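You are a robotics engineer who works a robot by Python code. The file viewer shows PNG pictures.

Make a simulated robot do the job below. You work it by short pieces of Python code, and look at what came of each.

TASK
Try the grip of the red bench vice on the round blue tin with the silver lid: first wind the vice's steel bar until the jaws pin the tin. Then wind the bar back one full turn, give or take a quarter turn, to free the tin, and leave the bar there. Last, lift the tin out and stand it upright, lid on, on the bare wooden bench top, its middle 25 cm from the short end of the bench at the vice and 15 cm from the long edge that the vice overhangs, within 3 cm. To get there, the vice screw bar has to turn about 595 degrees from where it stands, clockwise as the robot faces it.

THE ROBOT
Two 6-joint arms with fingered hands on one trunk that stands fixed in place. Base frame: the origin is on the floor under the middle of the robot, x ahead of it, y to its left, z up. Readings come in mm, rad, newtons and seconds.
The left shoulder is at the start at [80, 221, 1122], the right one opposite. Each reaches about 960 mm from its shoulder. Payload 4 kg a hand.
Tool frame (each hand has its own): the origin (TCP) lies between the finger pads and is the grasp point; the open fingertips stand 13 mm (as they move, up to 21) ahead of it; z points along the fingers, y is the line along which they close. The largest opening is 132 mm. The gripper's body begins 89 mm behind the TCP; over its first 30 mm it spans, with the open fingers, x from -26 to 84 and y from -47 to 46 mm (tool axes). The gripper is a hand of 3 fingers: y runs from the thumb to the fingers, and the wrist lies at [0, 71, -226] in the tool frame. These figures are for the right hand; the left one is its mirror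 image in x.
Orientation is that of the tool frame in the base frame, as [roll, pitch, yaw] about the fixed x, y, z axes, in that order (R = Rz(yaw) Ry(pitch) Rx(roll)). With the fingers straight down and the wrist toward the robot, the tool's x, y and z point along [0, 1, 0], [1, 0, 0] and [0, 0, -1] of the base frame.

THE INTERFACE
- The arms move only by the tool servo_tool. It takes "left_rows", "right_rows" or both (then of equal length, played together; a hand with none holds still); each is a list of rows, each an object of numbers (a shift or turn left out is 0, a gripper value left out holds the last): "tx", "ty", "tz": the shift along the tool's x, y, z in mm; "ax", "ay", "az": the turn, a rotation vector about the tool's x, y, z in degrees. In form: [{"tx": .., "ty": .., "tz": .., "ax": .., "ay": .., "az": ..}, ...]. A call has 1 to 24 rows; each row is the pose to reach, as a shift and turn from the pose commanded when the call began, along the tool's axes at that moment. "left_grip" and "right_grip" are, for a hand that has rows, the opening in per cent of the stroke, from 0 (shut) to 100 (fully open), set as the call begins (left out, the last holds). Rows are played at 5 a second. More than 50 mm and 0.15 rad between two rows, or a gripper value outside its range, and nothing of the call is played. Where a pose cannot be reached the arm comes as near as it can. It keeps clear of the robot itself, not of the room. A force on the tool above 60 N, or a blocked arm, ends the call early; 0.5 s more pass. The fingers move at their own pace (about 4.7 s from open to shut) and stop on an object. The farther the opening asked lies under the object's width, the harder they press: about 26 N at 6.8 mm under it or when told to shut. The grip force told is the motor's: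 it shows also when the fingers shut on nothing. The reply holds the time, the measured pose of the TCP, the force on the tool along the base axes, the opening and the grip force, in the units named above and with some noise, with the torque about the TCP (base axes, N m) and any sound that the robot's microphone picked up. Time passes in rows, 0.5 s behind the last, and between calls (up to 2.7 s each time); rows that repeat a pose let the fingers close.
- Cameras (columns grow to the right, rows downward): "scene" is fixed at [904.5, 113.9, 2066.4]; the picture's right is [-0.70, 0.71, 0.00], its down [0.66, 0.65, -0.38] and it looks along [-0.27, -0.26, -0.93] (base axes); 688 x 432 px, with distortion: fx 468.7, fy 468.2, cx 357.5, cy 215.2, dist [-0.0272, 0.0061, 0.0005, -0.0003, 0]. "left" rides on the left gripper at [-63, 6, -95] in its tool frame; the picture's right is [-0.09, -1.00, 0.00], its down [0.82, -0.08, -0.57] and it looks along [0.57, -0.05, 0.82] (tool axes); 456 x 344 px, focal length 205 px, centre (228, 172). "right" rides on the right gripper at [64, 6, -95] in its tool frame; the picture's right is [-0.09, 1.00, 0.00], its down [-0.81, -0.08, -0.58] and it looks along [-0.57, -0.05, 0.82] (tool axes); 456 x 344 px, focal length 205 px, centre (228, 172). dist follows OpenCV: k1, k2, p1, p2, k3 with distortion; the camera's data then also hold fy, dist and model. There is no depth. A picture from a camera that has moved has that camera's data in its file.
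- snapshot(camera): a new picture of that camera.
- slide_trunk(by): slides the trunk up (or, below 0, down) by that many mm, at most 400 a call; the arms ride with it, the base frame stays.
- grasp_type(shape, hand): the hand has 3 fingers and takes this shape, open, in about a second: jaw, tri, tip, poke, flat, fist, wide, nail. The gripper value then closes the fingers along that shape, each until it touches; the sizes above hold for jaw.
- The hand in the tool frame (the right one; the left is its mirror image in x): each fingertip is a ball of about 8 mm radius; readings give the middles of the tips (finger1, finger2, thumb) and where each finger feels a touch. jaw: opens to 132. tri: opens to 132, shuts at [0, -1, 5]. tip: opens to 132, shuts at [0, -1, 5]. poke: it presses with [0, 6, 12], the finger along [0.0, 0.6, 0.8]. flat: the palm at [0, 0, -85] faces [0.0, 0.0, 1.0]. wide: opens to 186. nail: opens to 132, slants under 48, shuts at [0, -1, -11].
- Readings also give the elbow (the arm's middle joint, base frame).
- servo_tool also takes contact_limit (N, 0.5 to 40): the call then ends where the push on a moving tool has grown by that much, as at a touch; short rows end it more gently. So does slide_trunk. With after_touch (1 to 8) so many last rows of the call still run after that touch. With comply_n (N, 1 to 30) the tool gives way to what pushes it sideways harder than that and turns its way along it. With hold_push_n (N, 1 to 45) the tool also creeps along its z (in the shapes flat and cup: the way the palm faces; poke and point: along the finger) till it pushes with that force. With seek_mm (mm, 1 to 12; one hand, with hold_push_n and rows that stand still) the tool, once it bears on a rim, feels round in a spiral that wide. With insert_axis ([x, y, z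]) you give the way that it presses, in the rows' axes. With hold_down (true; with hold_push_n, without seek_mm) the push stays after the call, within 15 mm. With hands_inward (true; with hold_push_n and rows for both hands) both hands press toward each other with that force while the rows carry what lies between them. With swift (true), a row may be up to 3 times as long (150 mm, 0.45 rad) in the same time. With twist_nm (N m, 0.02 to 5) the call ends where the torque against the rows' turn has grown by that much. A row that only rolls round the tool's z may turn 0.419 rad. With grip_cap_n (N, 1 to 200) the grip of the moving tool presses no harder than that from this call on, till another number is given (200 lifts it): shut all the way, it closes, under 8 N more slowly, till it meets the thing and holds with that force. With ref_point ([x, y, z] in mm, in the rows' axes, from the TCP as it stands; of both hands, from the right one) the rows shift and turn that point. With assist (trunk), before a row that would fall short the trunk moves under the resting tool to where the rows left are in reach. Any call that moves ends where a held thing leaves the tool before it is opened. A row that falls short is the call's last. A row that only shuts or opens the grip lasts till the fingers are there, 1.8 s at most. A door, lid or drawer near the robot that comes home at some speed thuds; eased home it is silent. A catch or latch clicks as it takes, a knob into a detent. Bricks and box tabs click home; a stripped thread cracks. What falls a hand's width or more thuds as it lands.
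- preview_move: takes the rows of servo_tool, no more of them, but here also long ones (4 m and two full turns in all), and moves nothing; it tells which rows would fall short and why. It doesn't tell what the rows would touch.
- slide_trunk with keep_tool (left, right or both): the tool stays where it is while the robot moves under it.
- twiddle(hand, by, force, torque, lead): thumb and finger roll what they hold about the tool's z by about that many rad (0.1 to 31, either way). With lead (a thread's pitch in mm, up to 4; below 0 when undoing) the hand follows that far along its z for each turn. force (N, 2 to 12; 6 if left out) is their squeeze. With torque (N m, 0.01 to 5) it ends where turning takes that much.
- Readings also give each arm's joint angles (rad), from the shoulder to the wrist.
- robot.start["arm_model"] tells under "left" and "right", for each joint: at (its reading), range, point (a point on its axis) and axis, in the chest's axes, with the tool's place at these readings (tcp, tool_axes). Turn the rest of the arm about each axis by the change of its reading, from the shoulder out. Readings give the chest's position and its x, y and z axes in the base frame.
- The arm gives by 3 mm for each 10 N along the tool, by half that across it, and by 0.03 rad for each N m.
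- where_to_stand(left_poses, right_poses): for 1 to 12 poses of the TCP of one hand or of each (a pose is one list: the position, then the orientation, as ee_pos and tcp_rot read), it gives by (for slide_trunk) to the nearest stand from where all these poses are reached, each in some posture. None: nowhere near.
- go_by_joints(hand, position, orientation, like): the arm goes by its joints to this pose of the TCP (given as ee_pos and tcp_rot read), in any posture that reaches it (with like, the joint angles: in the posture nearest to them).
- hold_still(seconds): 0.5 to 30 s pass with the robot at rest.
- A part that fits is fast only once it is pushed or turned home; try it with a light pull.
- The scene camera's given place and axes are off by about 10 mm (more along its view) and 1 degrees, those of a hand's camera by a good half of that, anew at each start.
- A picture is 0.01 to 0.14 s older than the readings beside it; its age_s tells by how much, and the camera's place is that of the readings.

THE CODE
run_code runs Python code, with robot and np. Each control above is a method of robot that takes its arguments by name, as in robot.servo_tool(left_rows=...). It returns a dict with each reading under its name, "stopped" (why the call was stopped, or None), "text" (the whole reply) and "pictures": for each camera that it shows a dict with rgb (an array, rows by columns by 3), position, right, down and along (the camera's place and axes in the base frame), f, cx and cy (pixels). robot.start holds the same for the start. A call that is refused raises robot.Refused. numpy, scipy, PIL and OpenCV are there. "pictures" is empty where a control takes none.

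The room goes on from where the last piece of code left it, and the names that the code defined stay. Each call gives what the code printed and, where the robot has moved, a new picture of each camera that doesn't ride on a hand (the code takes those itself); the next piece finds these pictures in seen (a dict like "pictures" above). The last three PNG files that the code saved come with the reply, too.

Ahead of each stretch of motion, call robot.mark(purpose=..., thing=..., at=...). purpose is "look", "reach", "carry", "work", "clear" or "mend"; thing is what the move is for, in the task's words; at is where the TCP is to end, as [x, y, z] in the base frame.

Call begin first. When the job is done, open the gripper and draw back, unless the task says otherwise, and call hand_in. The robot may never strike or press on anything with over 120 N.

Request:
begin()

```text
The code runs in /workdir/runs/start0.
time: 0.0
left_ee_pos: [689.2, 442.9, 590.8]
left_tcp_rot: [2.67, -0.164, 1.611]
left_ft_force: [-0.3, -0.7, 1.3]
left_wrist_torque: [0.04, 0.05, 0.02]
left_finger_gap: 131.9
left_grip_force: 0.0
left_shape: jaw
left_fingertips: [[-12.2, 73.9, 4.8], [12.7, 73.4, 5.4], [-0.3, -75.1, 3.2]]
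left_joint angles: [0.311, 0.634, 0.0, 0.993, -0.22, -1.796, -0.283]
left_elbow: [318.0, 296.3, 844.5]
right_ee_pos: [229.0, -251.6, 1240.7]
right_tcp_rot: [-3.14, -0.001, 1.571]
right_ft_force: [-0.2, 0.3, -0.4]
right_wrist_torque: [0.0, 0.0, -0.02]
right_finger_gap: 132.0
right_grip_force: 0.0
right_shape: jaw
right_fingertips: [[12.2, 73.7, 5.2], [-11.5, 74.7, 5.0], [-0.5, -75.0, 4.0]]
right_joint angles: [0.141, 1.576, 0.0, 2.152, 0.094, 1.864, -0.082]
right_elbow: [448.7, -274.0, 1160.9]
trunk travel left (down, up): [-374.0, 466.0]
chest position: [3.9, -0.2, 1120.7]
chest axes: [[1.0, -0.0002, -0.0032], [0.0002, 1.0, -0.0003], [0.0032, 0.0003, 1.0]]
at 0 s; pictures: scene
```

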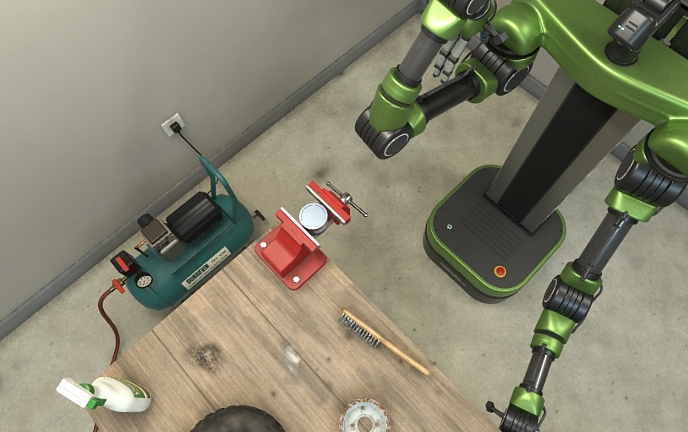

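```python
import json
from PIL import Image
print(robot.start.keys())
print(robot.start['arm_model'])
for c in ['scene','left','right']:
    r=robot.snapshot(camera=c)
    p=r['pictures'][c]
    print({k:v for k,v in p.items() if k!='rgb'})
    globals()['p_'+c]=p
    if c!='scene':
        Image.fromarray(p['rgb']).resize((912,688),Image.LANCZOS).save(c+'.png')
Image.fromarray(p_scene['rgb']).crop((230,160,390,310)).resize((1120,1050),Image.LANCZOS).save('scene.png')
print(r['text'])
```

```text
dict_keys(['stopped', 'text', 'time', 'left_ee_pos', 'left_tcp_rot', 'left_ft_force', 'left_wrist_torque', 'left_finger_gap', 'left_grip_force', 'left_shape', 'left_fingertips', 'left_joint angles', 'left_elbow', 'right_ee_pos', 'right_tcp_rot', 'right_ft_force', 'right_wrist_torque', 'right_finger_gap', 'right_grip_force', 'right_shape', 'right_fingertips', 'right_joint angles', 'right_elbow', 'trunk travel left (down, up)', 'chest position', 'chest axes', 'pictures', 'arm_model'])
{'left': {'at': [0.31032, 0.63338, 0.0, 0.99309, -0.22009, -1.79525, -0.28274], 'range': [[-1.8675, 1.8675], [-1.15192, 2.16421], [0.0, 0.0], [0.03491, 2.56563], [-2.86234, 2.86234], [-2.00713, 2.00713], [-3.00197, 3.00197]], 'point': [[76.1, 220.4, 104.1], [76.4, 220.5, 0.5], [140.1, 240.8, -90.0], [317.8, 297.7, -278.5], [424.0, 331.7, -310.0], [645.1, 402.6, -296.3], [629.4, 413.2, -363.7]], 'axis': [[-0.0032, -0.0003, 1.0], [0.3053, -0.9522, 0.0007], [0.0, 0.0, 0.0], [0.3053, -0.9522, 0.0007], [-0.9506, -0.3048, -0.0588], [0.3102, -0.9255, -0.2173], [0.2231, -0.1513, 0.963]], 'slides': [False, False, False, False, False, False, False], 'tcp': [684.9, 442.4, -525.9], 'tool_axes': [[-0.04, 0.9856, 0.1642], [0.8895, -0.0397, 0.4552], [0.4552, 0.1642, -0.8751]]}, 'right': {'at': [0.1419, 1.57568, 0.0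, 2.15164, 0.0946, 1.86366, -0.08151], 'range': [[-1.8675, 1.8675], [-1.15192, 2.16421], [0.0, 0.0], [0.03491, 2.56563], [-2.86234, 2.86234], [-2.00713, 2.00713], [-3.00197, 3.00197]], 'point': [[76.1, -221.2, 103.9], [76.4, -221.2, 0.3], [187.8, -237.1, 1.2], [447.3, -274.2, 41.3], [418.4, -270.1, 153.4], [290.5, -252.0, 346.8], [245.8, -252.0, 292.9]], 'axis': [[0.0032, 0.0003, -1.0], [-0.1414, -0.99, -0.0008], [0.0, 0.0, 0.0], [-0.1414, -0.99, -0.0008], [-0.5499, 0.0779, 0.8316], [-0.0629, -0.9967, 0.0517], [-0.6386, 0.0004, -0.7695]], 'slides': [False, False, False, False, False, False, False], 'tcp': [221.0, -251.9, 120.8], 'tool_axes': [[0.0003, 1.0, 0.0003], [1.0, -0.0003, 0.0054], [0.0054, 0.0003, -1.0]]}}
{'position': array([ 904.5,  113.9, 2066.4]), 'right': array([-0.6995,  0.7147,  0.    ]), 'down': array([ 0.6622,  0.6481, -0.3762]), 'along': array([-0.2688, -0.2631, -0.9266]), 'f': 468.7, 'cx': 357.5, 'cy': 215.2, 'fy': 468.2, 'dist': array([-0.0272,  0.0061,  0.0005, -0.0003,  0.    ]), 'model': 'radial', 'age_s': 0.029}
{'position': array([653.1, 363.8, 666.1]), 'right': array([-0.8855, -0.0519, -0.4616]), 'down': array([-0.3569,  0.712 ,  0.6047]), 'along': array([ 0.2973,  0.7002, -0.649 ]), 'f': 205.0, 'cx': 228.0, 'cy': 172.0, 'age_s': 0.048}
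{'position': array([ 234.3, -186.8, 1336. ]), 'right': array([ 0.9958, -0.0924, -0.001 ]), 'down': array([-0.075 , -0.8141,  0.5758]), 'along': array([-0.054 , -0.5733, -0.8176]), 'f': 205.0, 'cx': 228.0, 'cy': 172.0, 'age_s': 0.037}
taken
at 0 s; pictures: left.png, right.png, scene.png
```

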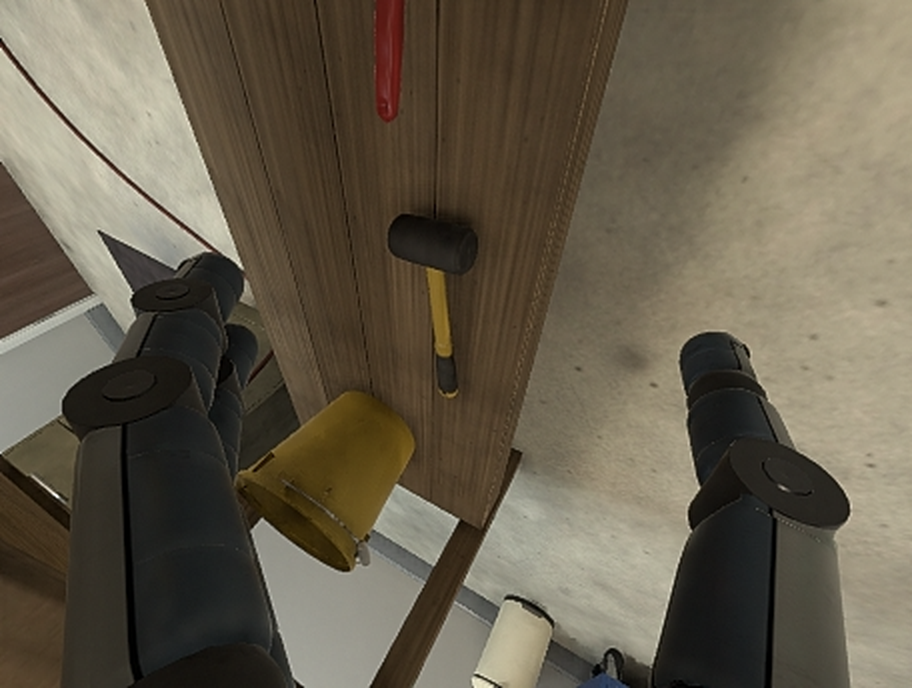

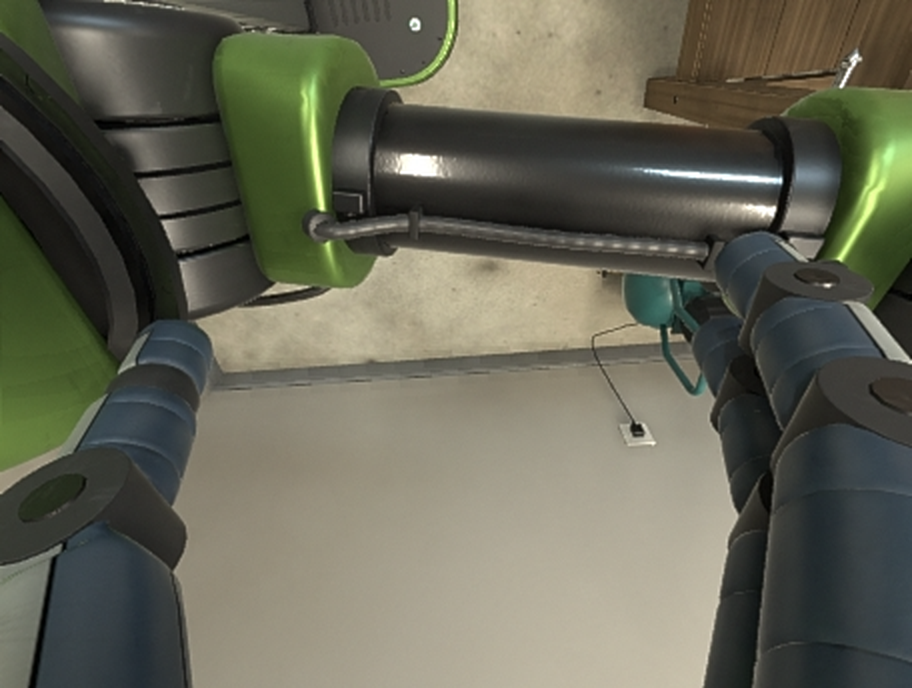

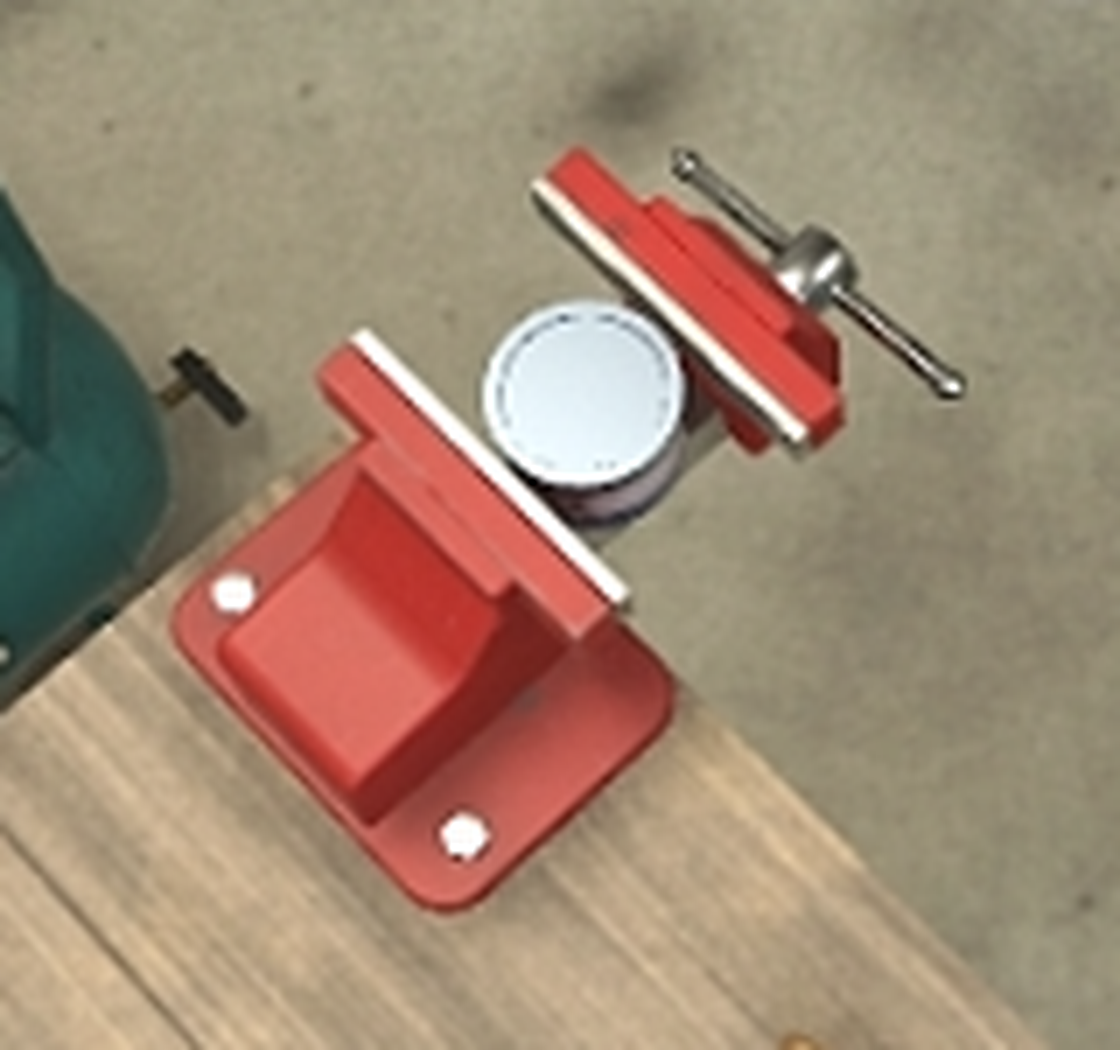

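```python
import cv2
from scipy.spatial.transform import Rotation as Rot
np.set_printoptions(precision=3,suppress=True)
def ray(p,u,v):
    if 'dist' in p:
        K=np.array([[p['f'],0,p['cx']],[0,p['fy'],p['cy']],[0,0,1]])
        x,y=cv2.undistortPoints(np.array([[[u,v]]],float),K,np.array(p['dist'],float))[0,0]
    else:
        x,y=(u-p['cx'])/p['f'],(v-p['cy'])/p['f']
    d=np.array(p['along'])+x*np.array(p['right'])+y*np.array(p['down'])
    return np.array(p['position'],float),d/np.linalg.norm(d)
def onpl(p,u,v,val,ax=2):
    o,d=ray(p,u,v); return o+d*(val-o[ax])/d[ax]
def proj(p,X):
    q=np.array(X,float)-p['position']
    x,y=q@p['right']/(q@p['along']),q@p['down']/(q@p['along'])
    if 'dist' in p:
        k1,k2,p1,p2,k3=p['dist'];r2=x*x+y*y;s=1+k1*r2+k2*r2*r2
        x,y=x*s+2*p1*x*y+p2*(r2+2*x*x),y*s+p1*(r2+2*y*y)+2*p2*x*y
    return np.array([p['cx']+p['f']*x,p['cy']+p.get('fy',p['f'])*y])
def tri(*obs):
    A=np.zeros((3,3));b=np.zeros(3);rs=[ray(*o) for o in obs]
    for o,d in rs:
        M=np.eye(3)-np.outer(d,d);A+=M;b+=M@o
    X=np.linalg.solve(A,b)
    return X,[round(float(np.linalg.norm(np.cross(X-o,d))),1) for o,d in rs]
def avg(c,n=6):
    ps=[robot.snapshot(camera=c)['pictures'][c] for i in range(n)]
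    p=dict(ps[-1]);p['rgb']=np.mean([q['rgb'] for q in ps],0).round().astype(np.uint8);return p
from PIL import ImageDraw
def crop(p,box,s,name,step=10,pts=()):
    im=Image.fromarray(p['rgb']).crop(box).resize(((box[2]-box[0])*s,(box[3]-box[1])*s),Image.BICUBIC)
    d=ImageDraw.Draw(im)
    for u in range((box[0]//step+1)*step,box[2],step):
        x=(u-box[0]+.5)*s;d.line([x,0,x,8],fill='yellow');d.text((x-8,9),str(u),fill='yellow')
    for v in range((box[1]//step+1)*step,box[3],step):
        y=(v-box[1]+.5)*s;d.line([0,y,8,y],fill='yellow');d.text((10,y-5),str(v),fill='yellow')
    for X in pts:
        u,v=proj(p,X);x=(u-box[0]+.5)*s;y=(v-box[1]+.5)*s
        d.ellipse([x-2,y-2,x+2,y+2],fill='cyan')
    im.save(name)
S0=avg('scene');R0=avg('right');L0=avg('left')
crop(S0,(0,0,688,432),2,'s.png',50)
crop(R0,(300,0,456,90),7,'r.png')
e1=(230+685/7-.5,160+165/7-.5);e2=(230+950/7-.5,160+384/7-.5)
for e in (e1,e2): print(tri((S0,*e),(R0,425.5,28)))
for z in (750,800,850,900):
    print(z,[onpl(S0,*q,z) for q in [(330,259),(499,430),(268,229),(100,377)]])
print(proj(S0,robot.start['right_elbow']),proj(S0,robot.start['left_elbow']),proj(S0,robot.start['left_ee_pos']))
```

```text
(array([ 561.365, -266.726,  952.792]), [54.8, 54.8])
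(array([ 557.008, -208.354,  919.95 ]), [9.4, 9.4])
750 [array([ 677.578, -220.609,  750.   ]), array([694.384, 417.547, 750.   ]), array([ 742.215, -420.383,  750.   ]), array([1340.331, -425.58 ,  750.   ])]
800 [array([ 686.197, -207.904,  800.   ]), array([702.365, 406.014, 800.   ]), array([ 748.379, -400.09 ,  800.   ]), array([1323.777, -405.089,  800.   ])]
850 [array([ 694.816, -195.198,  850.   ]), array([710.346, 394.481, 850.   ]), array([ 754.543, -379.797,  850.   ]), array([1307.223, -384.598,  850.   ])]
900 [array([ 703.435, -182.493,  900.   ]), array([718.326, 382.948, 900.   ]), array([ 760.707, -359.503,  900.   ]), array([1290.669, -364.107,  900.   ])]
[375.801 121.758] [560.36  286.296] [491.527 432.536]
at 0 s; pictures: s.png, r.png
```

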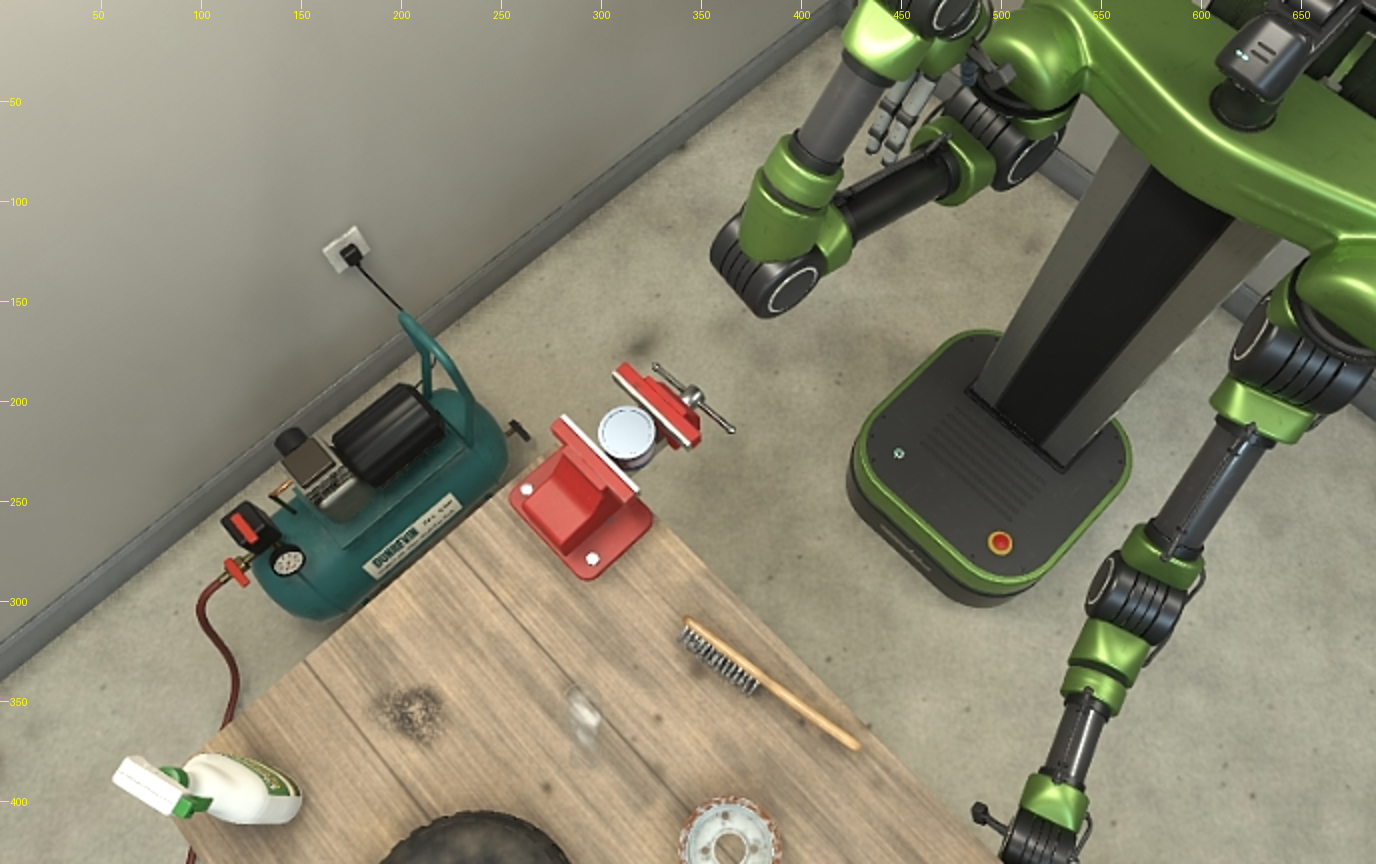

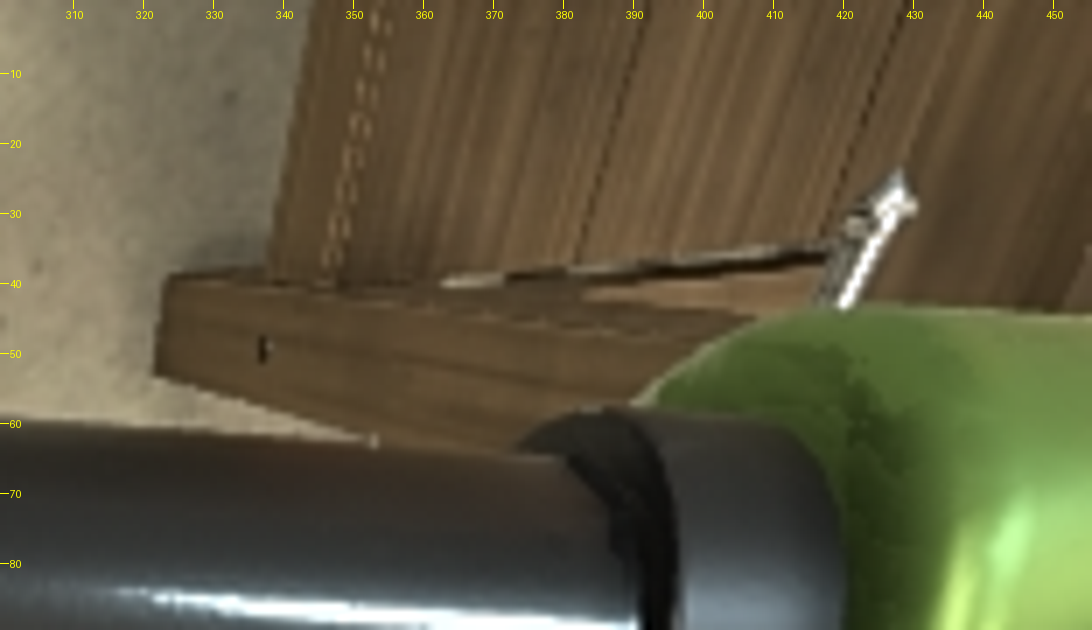

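```python
from scipy.optimize import least_squares
from scipy.spatial.transform import Slerp
AM=robot.start['arm_model']['right']
CH=np.array(robot.start['chest position']);CA=np.array(robot.start['chest axes']).T
def fk(q,dz=0,full=False):
    R=np.eye(3);t=np.zeros(3);pts=[]
    for i in range(7):
        a=np.array(AM['axis'][i]);p=np.array(AM['point'][i])
        pts.append(CA@(R@p+t)+CH+[0,0,dz])
        if np.linalg.norm(a)<.5: continue
        Ri=Rot.from_rotvec(a/np.linalg.norm(a)*(q[i]-AM['at'][i])).as_matrix()
        t=t+R@(p-Ri@p);R=R@Ri
    P=CA@(R@np.array(AM['tcp'])+t)+CH+[0,0,dz];RR=CA@R@np.array(AM['tool_axes']).T
    return (P,RR,pts) if full else (P,RR)
idx=[0,1,3,4,5,6];RG=np.array(AM['range'])[idx]
def ik(P,R,q0,dz=0):
    def f(x):
        q=np.zeros(7);q[idx]=x;p,r=fk(q,dz)
        return np.r_[p-P,200*Rot.from_matrix(r@R.T).as_rotvec()]
    s=least_squares(f,np.clip(np.array(q0)[idx],RG[:,0]+1e-3,RG[:,1]-1e-3),bounds=(RG[:,0],RG[:,1]))
    q=np.zeros(7);q[idx]=s.x;return q,np.linalg.norm(s.fun)
def pose(r,h='right'): return np.array(r[h+'_ee_pos'],float),Rot.from_euler('xyz',r[h+'_tcp_rot']).as_matrix()
P0,Rs=pose(robot.start);q0=np.array(robot.start['right_joint angles'])
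print(fk(q0),P0)
def Rcr(roll,a):
    a=np.radians(a)
    z=np.array([np.cos(a),0,-np.sin(a)]);y=np.array([np.sin(a),0,np.cos(a)])
    return Rot.from_euler('x',roll,degrees=True).as_matrix()@np.c_[np.cross(y,z),y,z]
hub=np.array([560,-275,905.])
for roll in (0,45,90,110,130,180,-90):
  for a in (15,25,37):
    R=Rcr(roll,a);q=q0.copy();sl=Slerp([0,1],Rot.from_matrix([Rs,R]));em=0
    for s in np.linspace(0,1,12):
        q,e=ik(P0+(np.array([460,-280,1000])-P0)*s,sl(s).as_matrix(),q);em=max(em,e)
    Q=[];E=[]
    for th in np.radians(np.arange(0,360,30)):
        q,e=ik(hub+55*np.array([0,-np.sin(th),np.cos(th)]),R,q);Q.append(q);E.append(e)
    Q=np.array(Q)[:,idx];print(roll,a,round(em,1),round(max(E),1),Q.min(0).round(2),Q.max(0).round(2))
```

```text
(array([ 225.284, -251.82 , 1240.807]), array([[-0.   ,  1.   ,  0.003],
       [ 1.   ,  0.   ,  0.001],
       [ 0.001,  0.003, -1.   ]])) [ 229.  -251.6 1240.7]
0 15 236.8 62.8 [-0.12  0.02  2.44  2.86  1.9   2.99] [0.08 0.17 2.55 2.86 2.01 3.  ]
0 25 227.4 73.0 [-0.11  0.07  2.41  2.86  2.01  2.95] [0.1  0.17 2.53 2.86 2.01 3.  ]
0 37 243.2 101.9 [-0.11  0.07  2.38  2.86  2.01  2.91] [0.12 0.16 2.5  2.86 2.01 3.  ]
45 15 101.5 0.0 [ 0.31 -0.04  2.27 -2.3   1.73 -2.94] [ 0.62  0.23  2.46 -2.08  1.99 -2.58]
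45 25 103.7 26.4 [ 0.35  0.09  2.21 -2.19  1.96 -2.89] [ 0.62  0.26  2.39 -2.01  2.01 -2.57]
45 37 107.5 61.3 [ 0.37  0.13  2.15 -2.11  2.01 -2.9 ] [ 0.61  0.28  2.32 -1.92  2.01 -2.56]
90 15 17.0 0.0 [ 0.42 -0.12  2.05 -1.68  1.41 -2.72] [ 0.7   0.09  2.31 -1.52  1.64 -2.37]
90 25 20.0 0.0 [ 0.48 -0.02  1.94 -1.55  1.61 -2.72] [ 0.72  0.18  2.2  -1.41  1.81 -2.39]
90 37 26.5 0.0 [ 0.51  0.1   1.77 -1.43  1.81 -2.72] [ 0.72  0.3   2.05 -1.28  2.   -2.4 ]
110 15 3.1 0.0 [ 0.4  -0.17  1.97 -1.43  1.23 -2.68] [ 0.68  0.01  2.25 -1.3   1.49 -2.34]
110 25 3.8 0.0 [ 0.45 -0.08  1.83 -1.29  1.43 -2.7 ] [ 0.7   0.1   2.12 -1.19  1.67 -2.4 ]
110 37 7.1 0.0 [ 0.48  0.04  1.65 -1.17  1.64 -2.73] [ 0.7   0.21  1.96 -1.06  1.88 -2.45]
130 15 0.0 0.0 [ 0.33 -0.21  1.9  -1.17  1.04 -2.69] [ 0.63 -0.06  2.2  -1.04  1.33 -2.34]
130 25 0.0 0.0 [ 0.38 -0.13  1.75 -1.02  1.25 -2.74] [ 0.65  0.02  2.06 -0.95  1.53 -2.43]
130 37 0.0 0.0 [ 0.4  -0.02  1.55 -0.89  1.48 -2.79] [ 0.64  0.12  1.89 -0.83  1.76 -2.51]
180 15 0.0 10.5 [ 0.05 -0.27  1.86 -0.3   0.61 -3.  ] [ 0.37 -0.21  2.16 -0.08  0.94 -2.63]
180 25 0.0 13.7 [ 0.06 -0.21  1.7  -0.16  0.87 -3.  ] [ 0.34 -0.15  2.02 -0.07  1.19 -2.75]
180 37 0.0 17.1 [ 0.06 -0.11  1.49 -0.07  1.17 -3.  ] [ 0.31 -0.05  1.84 -0.04  1.49 -2.83]
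-90 15 52.8 0.0 [-0.43 -0.21  2.19  1.67  1.12  2.32] [-0.06 -0.04  2.41  1.92  1.42  2.7 ]
-90 25 30.3 0.0 [-0.49 -0.13  2.1   1.54  1.35  2.36] [-0.17  0.05  2.32  1.73  1.61  2.72]
-90 37 3.4 0.0 [-0.52 -0.01  1.96  1.4   1.58  2.39] [-0.24  0.16  2.19  1.56  1.81  2.72]
at 0 s; pictures: none, as the robot has not moved
```

```python
def Rg(b,yaw=0):
    b=np.radians(b);z=np.array([np.sin(b),0,-np.cos(b)]);y=np.array([0,-1.,0])
    return Rot.from_euler('z',yaw,degrees=True).as_matrix()@np.c_[np.cross(y,z),y,z]
qa=np.array([.55,0,0,2.1,-1.5,1.6,-2.5]);qb=np.array([.55,0,0,2.1,1.6,-1.6,.6])
for b in (0,15,30,45,60):
  for dz in (0,80):
    for qq in (qa,):
        q,e=ik(np.array([650,-285,975.]),Rg(b),qq,dz);q1,e1=ik(np.array([650,-285,1060.]),Rg(b),q,dz);q2,e2=ik(np.array([860,-130,900.]),Rg(b),q,dz)
        print(b,dz,q[idx].round(2),round(e),q1[idx].round(2),round(e1),q2[idx].round(2),round(e2))
def rows_from(Pc,Rc,poses):
    out=[]
    for P,R in poses:
        t=Rc.T@(np.array(P)-Pc);a=Rot.from_matrix(Rc.T@R).as_rotvec(degrees=True)
        out.append(dict(zip(['tx','ty','tz','ax','ay','az'],[float(v) for v in np.r_[t,a]])))
    return out
Rk=Rcr(100,25)
P1=np.array([440,-300,1000.])
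for qq in (qa,qb):
    q1,e=ik(P1,Rk,qq);print(q1,e)
    for s in np.linspace(0,1,9):
        P,R,pts=fk(q0+(q1-q0)*s,full=True);print(P.round(),R[:,2].round(2),pts[3].round(),pts[5].round())
q1,e=ik(P1,Rk,qa)
print(robot.preview_move(right_rows=rows_from(P0,Rs,[fk(q0+(q1-q0)*s) for s in np.linspace(0,1,25)[1:]]))['text'])
```

```text
0 0 [ 0.3   0.9   1.57 -2.01  2.01 -0.95] 80 [ 0.33  1.06  1.52 -1.87  2.01 -0.81] 90 [-0.03  1.47  0.21 -2.45  1.51 -1.53] 38
0 80 [ 0.27  0.77  1.56 -2.15  2.01 -1.11] 63 [ 0.3   0.9   1.57 -2.    2.01 -0.94] 81 [-0.03  1.37  0.21 -2.44  1.42 -1.6 ] 41
15 0 [ 0.3   0.8   1.78 -2.07  2.01 -1.11] 53 [ 0.33  0.97  1.73 -1.94  2.01 -0.96] 66 [-0.03  1.47  0.21 -2.44  1.43 -1.65] 0
15 80 [ 0.27  0.68  1.77 -2.19  2.01 -1.26] 35 [ 0.3   0.81  1.78 -2.06  2.01 -1.1 ] 54 [-0.03  1.35  0.21 -2.43  1.34 -1.73] 4
30 0 [ 0.3   0.73  1.94 -2.13  2.01 -1.27] 21 [ 0.33  0.9   1.9  -2.02  2.01 -1.12] 37 [-0.03  1.06  0.99 -2.46  1.52 -1.58] 0
30 80 [ 0.29  0.6   1.91 -2.21  2.01 -1.41] 2 [ 0.3   0.74  1.94 -2.12  2.01 -1.26] 22 [-0.03  0.97  0.93 -2.45  1.4  -1.67] 0
45 0 [ 0.32  0.63  2.07 -2.15  1.94 -1.43] 0 [ 0.32  0.83  2.04 -2.09  2.01 -1.28] 4 [-0.03  0.87  1.26 -2.45  1.38 -1.69] 0
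45 80 [ 0.32  0.46  2.05 -2.21  1.83 -1.6 ] 0 [ 0.32  0.64  2.07 -2.15  1.94 -1.42] 0 [-0.03  0.78  1.19 -2.43  1.26 -1.8 ] 0
60 0 [ 0.34  0.47  2.18 -2.15  1.72 -1.66] 0 [ 0.34  0.69  2.18 -2.11  1.83 -1.47] 0 [-0.04  0.72  1.42 -2.41  1.18 -1.87] 0
60 80 [ 0.34  0.3   2.13 -2.16  1.6  -1.84] 0 [ 0.34  0.48  2.18 -2.15  1.73 -1.64] 0 [-0.04  0.63  1.32 -2.35  1.05 -2.01] 0
[ 0.905  0.006  0.     2.392 -1.117  1.754 -2.16 ] 1.8628008425368068e-13
[ 225. -252. 1241.] [ 0.  0. -1.] [ 451. -274. 1161.] [ 295. -252. 1467.]
[ 246. -219. 1209.] [-0.12  0.28 -0.95] [ 445. -309. 1087.] [ 343. -285. 1415.]
[ 274. -193. 1185.] [-0.14  0.56 -0.82] [ 422. -339. 1014.] [ 376. -323. 1355.]
[ 311. -179. 1165.] [-0.06  0.77 -0.63] [ 384. -360.  946.] [ 391. -363. 1290.]
[ 351. -181. 1143.] [ 0.12  0.9  -0.43] [ 334. -368.  884.] [ 390. -400. 1222.]
[ 390. -198. 1117.] [ 0.35  0.91 -0.24] [ 277. -362.  832.] [ 375. -431. 1154.]
[ 421. -228. 1085.] [ 0.58  0.81 -0.09] [ 217. -340.  790.] [ 346. -452. 1088.]
[ 438. -264. 1045.] [0.77 0.64 0.02] [ 158. -303.  761.] [ 309. -461. 1027.]
[ 440. -300. 1000.] [0.91 0.42 0.07] [ 105. -253.  746.] [ 265. -457.  972.]
[ 0.905  0.006  0.     2.392  2.025 -1.754  0.982] 1.5455945103611413e-13
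[ 225. -252. 1241.] [ 0.  0. -1.] [ 451. -274. 1161.] [ 295. -252. 1467.]
[ 155. -322. 1277.] [-0.58 -0.18 -0.79] [ 445. -309. 1087.] [ 343. -285. 1415.]
[ 150. -393. 1359.] [-0.89 -0.37 -0.27] [ 422. -339. 1014.] [ 376. -323. 1355.]
[ 223. -453. 1429.] [-0.79 -0.52  0.33] [ 384. -360.  946.] [ 391. -363. 1290.]
[ 345. -490. 1436.] [-0.34 -0.59  0.74] [ 334. -368.  884.] [ 390. -400. 1222.]
[ 462. -492. 1365.] [ 0.24 -0.52  0.82] [ 277. -361.  832.] [ 375. -431. 1154.]
[ 525. -452. 1243.] [ 0.72 -0.3   0.63] [ 217. -340.  790.] [ 346. -452. 1088.]
[ 515. -381. 1110.] [0.94 0.04 0.33] [ 158. -303.  761.] [ 309. -461. 1027.]
[ 440. -300. 1000.] [0.91 0.42 0.07] [ 105. -253.  746.] [ 265. -457.  972.]
right hand would fall short: row 1, 2, 3, 4, 5, 6, 7, 8, 9, 10, 11, 12, 13, 14, 15, 16, 17, 18, 19, 20, 21, 22, 23, 24 (row 1: the arm would meet the robot's body; short by 13.0 mm and 0.087 rad; another posture of the arm reaches the last pose; with assist the robot looks for a place from which the rows are in reach)
right fingertips at the last pose, as now bent (base frame): [[475.0, -366.0, 1002.0], [475.0, -362.0, 978.0], [411.0, -232.0, 1013.0]]
at 0 s; pictures: scene
```

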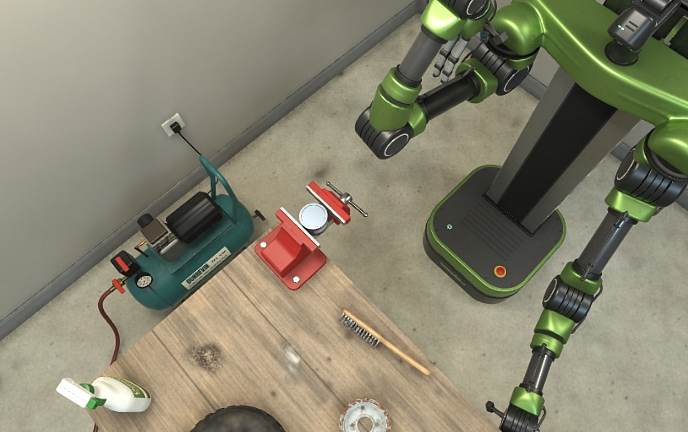

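```python
Rk=Rcr(90,22)
P1=np.array([470,-290,1050.])
q1,e=ik(P1,Rk,qa);print(q1,e)
off=P0-fk(q0)[0]
def jpath(q1,bump6,bump4,pw,n=24):
    out=[]
    for s in np.linspace(0,1,n+1)[1:]:
        q=q0+(q1-q0)*s
        q[6]=q0[6]+(q1[6]-q0[6])*s**pw
        q[5]-=bump6*np.sin(np.pi*s);q[3]-=bump4*np.sin(np.pi*s)
        P,R=fk(q);out.append((P+off*(1-s),R))
    return out
for a in [(0,0,1),(.2,0,1),(.2,.2,1),(.4,.2,1.3)]:
    ps=jpath(q1,*a)
    print(a,[p[0].round().tolist() for p in ps[2::3]]);print(robot.preview_move(right_rows=rows_from(P0,Rs,ps))['text'])
```

```text
[ 0.813  0.205  0.     2.47  -1.279  1.714 -2.016] 3.0854597700452174e-13
(0, 0, 1) [[246.0, -214.0, 1212.0], [274.0, -183.0, 1191.0], [311.0, -164.0, 1175.0], [354.0, -161.0, 1159.0], [398.0, -175.0, 1141.0], [435.0, -204.0, 1117.0], [460.0, -245.0, 1086.0], [470.0, -290.0, 1050.0]]
right hand would fall short: row 1, 2, 3, 4, 5, 6, 7, 8, 9, 10, 11, 12, 13, 14, 15, 16 (row 1: the arm would meet the robot's body; short by 14.0 mm and 0.087 rad; another posture of the arm reaches the last pose; with assist the robot looks for a place from which the rows are in reach)
right fingertips at the last pose, as now bent (base frame): [[501.0, -357.0, 1063.0], [501.0, -357.0, 1039.0], [445.0, -219.0, 1051.0]]
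(0.2, 0, 1) [[231.0, -210.0, 1220.0], [252.0, -172.0, 1213.0], [293.0, -149.0, 1209.0], [345.0, -147.0, 1201.0], [398.0, -168.0, 1181.0], [440.0, -204.0, 1147.0], [464.0, -248.0, 1102.0], [470.0, -290.0, 1050.0]]
right hand would fall short: row 1, 2, 3, 4, 5, 6, 7, 8 (row 1: the arm would meet the robot's body; short by 11.0 mm and 0.07 rad; another posture of the arm reaches the last pose; with assist the robot looks for a place from which the rows are in reach)
right fingertips at the last pose, as now bent (base frame): [[501.0, -357.0, 1063.0], [501.0, -357.0, 1039.0], [445.0, -219.0, 1051.0]]
(0.2, 0.2, 1) [[241.0, -212.0, 1238.0], [278.0, -180.0, 1242.0], [336.0, -166.0, 1238.0], [398.0, -174.0, 1218.0], [448.0, -199.0, 1182.0], [476.0, -232.0, 1137.0], [482.0, -264.0, 1091.0], [470.0, -290.0, 1050.0]]
every row is in reach
right fingertips at the last pose, as now bent (base frame): [[501.0, -357.0, 1063.0], [501.0, -357.0, 1039.0], [445.0, -219.0, 1051.0]]
(0.4, 0.2, 1.3) [[226.0, -218.0, 1246.0], [257.0, -184.0, 1262.0], [319.0, -167.0, 1268.0], [390.0, -174.0, 1250.0], [448.0, -200.0, 1210.0], [481.0, -235.0, 1157.0], [486.0, -267.0, 1101.0], [470.0, -290.0, 1050.0]]
every row is in reach
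right fingertips at the last pose, as now bent (base frame): [[501.0, -357.0, 1063.0], [501.0, -357.0, 1039.0], [445.0, -219.0, 1051.0]]
at 0 s; pictures: scene
```

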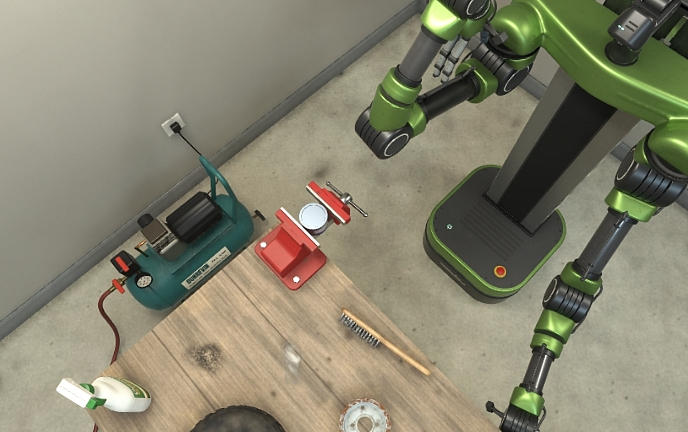

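```python
cmd=[P0.copy(),Rs.copy()]
def show(r):
    print('t',r['time'],'stopped',r['stopped'],'pos',r['right_ee_pos'],'rot',r['right_tcp_rot'],'F',r['right_ft_force'],'T',r['right_wrist_torque'],'gap',r.get('right_finger_gap'),'gf',r.get('right_grip_force'))
def steps(poses):
    ps=[tuple(cmd)]+list(poses)
    return max(np.linalg.norm(a[0]-b[0]) for a,b in zip(ps,ps[1:])),max(Rot.from_matrix(a[1].T@b[1]).magnitude() for a,b in zip(ps,ps[1:]))
def go(poses,**kw):
    global last
    r=robot.servo_tool(right_rows=rows_from(cmd[0],cmd[1],poses),**kw);last=r
    if r['stopped']: cmd[0],cmd[1]=pose(r)
    else: cmd[0],cmd[1]=np.array(poses[-1][0],float),poses[-1][1]
    show(r);return r
ps=jpath(q1,.2,.2,1,22);print(steps(ps))
robot.mark(purpose='reach',thing="the vice's steel bar",at=P1.tolist())
r=go(ps);print(r['text'])
R1=avg('right',4);crop(R1,(0,0,456,344),3,'r.png',20)
```

```text
(np.float64(24.47675106788708), 0.14832228764859265)
t 5.5 stopped None pos [469.1, -291.2, 1051.0] rot [2.943, -1.568, 0.584] F [-0.2, -0.6, 0.3] T [-0.03, 0.0, -0.01] gap 132.0 gf 0.2
time: 5.5
left_ee_pos: [689.0, 442.4, 591.0]
left_tcp_rot: [2.67, -0.164, 1.611]
left_ft_force: [-0.2, -0.3, -1.2]
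left_wrist_torque: [-0.04, -0.04, -0.01]
left_finger_gap: 131.9
left_grip_force: 0.0
left_shape: jaw
left_fingertips: [[-12.2, 73.9, 4.8], [12.7, 73.4, 5.4], [-0.3, -75.1, 3.2]]
left_joint angles: [0.309, 0.635, 0.0, 0.988, -0.22, -1.794, -0.283]
left_elbow: [318.0, 296.3, 844.5]
right_ee_pos: [469.1, -291.2, 1051.0]
right_tcp_rot: [2.943, -1.568, 0.584]
right_ft_force: [-0.2, -0.6, 0.3]
right_wrist_torque: [-0.03, 0.0, -0.01]
right_finger_gap: 132.0
right_grip_force: 0.2
right_shape: jaw
right_fingertips: [[12.2, 73.7, 5.2], [-11.5, 74.7, 5.0], [-0.5, -75.0, 4.0]]
right_joint angles: [0.822, 0.206, 0.0, 2.475, -1.271, 1.719, -2.011]
right_elbow: [158.0, -304.5, 760.2]
right joints allow a turn about the tool's z of: [1.396, -0.524]
trunk travel left (down, up): [-374.0, 466.0]
chest position: [2.5, 0.5, 1122.2]
chest axes: [[1.0, 0.0, -0.0025], [0.0, 1.0, 0.0], [0.0025, 0.0, 1.0]]
at 5 s; pictures: scene, r.png
```

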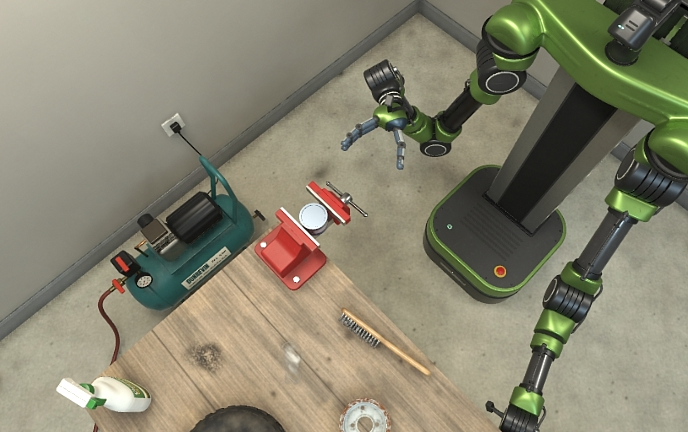

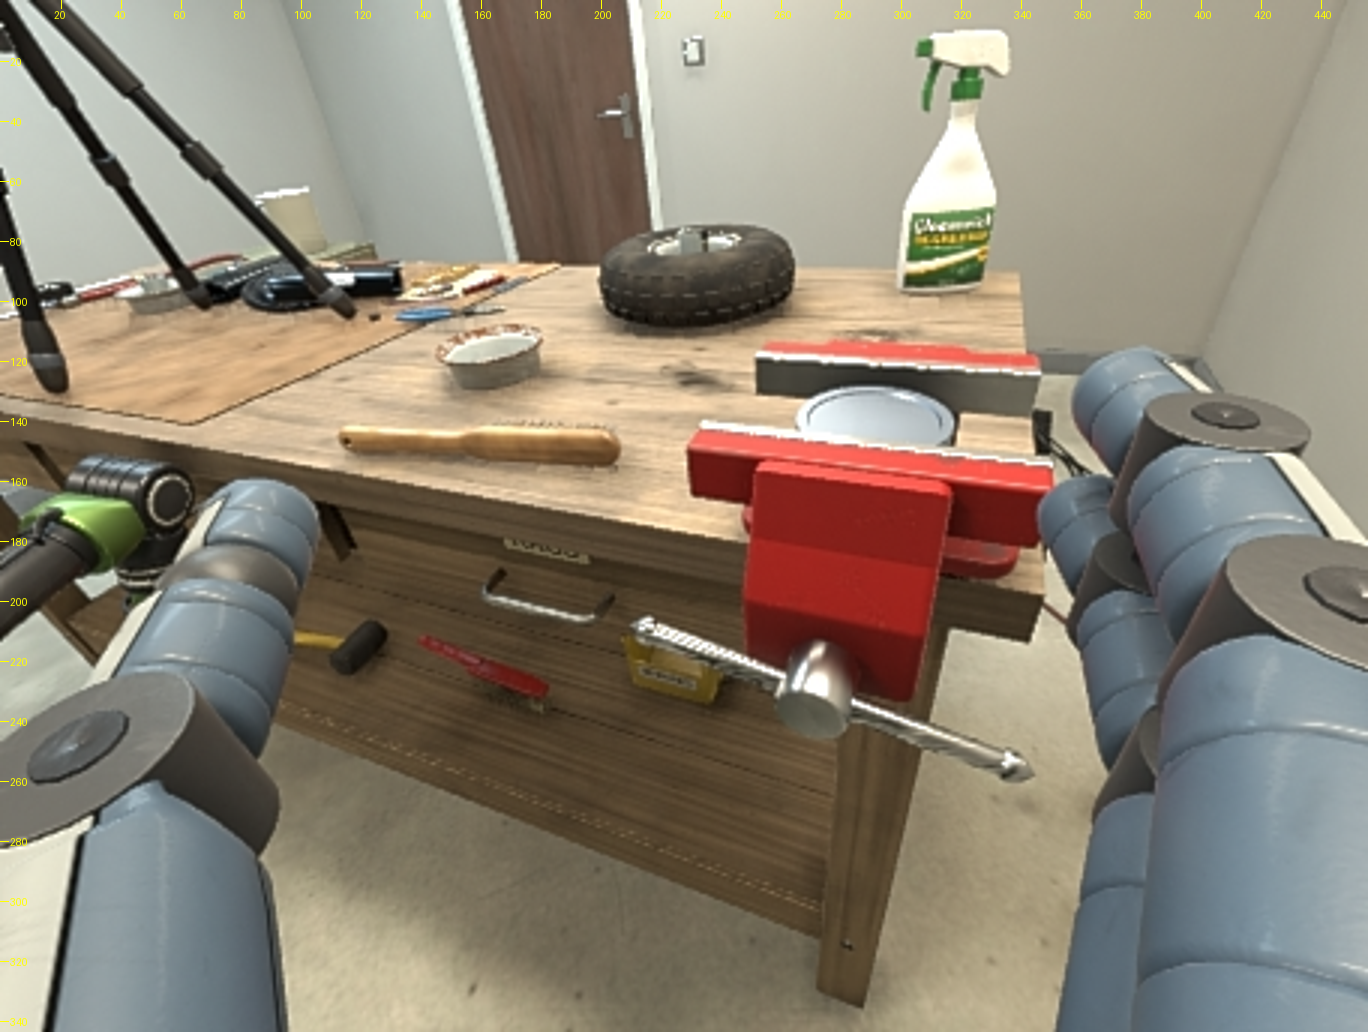

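```python
S1=avg('scene',8);st1=last
P,R=pose(last);tips1=[P+R@np.array(t) for t in last['right_fingertips']]
crop(S1,(245,125,415,300),7,'s.png',10,tips1)
crop(R1,(200,100,360,270),7,'r.png',10,tips1)
print([proj(S1,t) for t in tips1],[proj(R1,t) for t in tips1])
```

```text
[array([335.276, 136.743]), array([335.36 , 141.498]), array([391.181, 158.849])] [array([366.7  , 130.874]), array([356.669, 168.144]), array([103.267, 172.603])]
at 5 s; pictures: s.png, r.png
```

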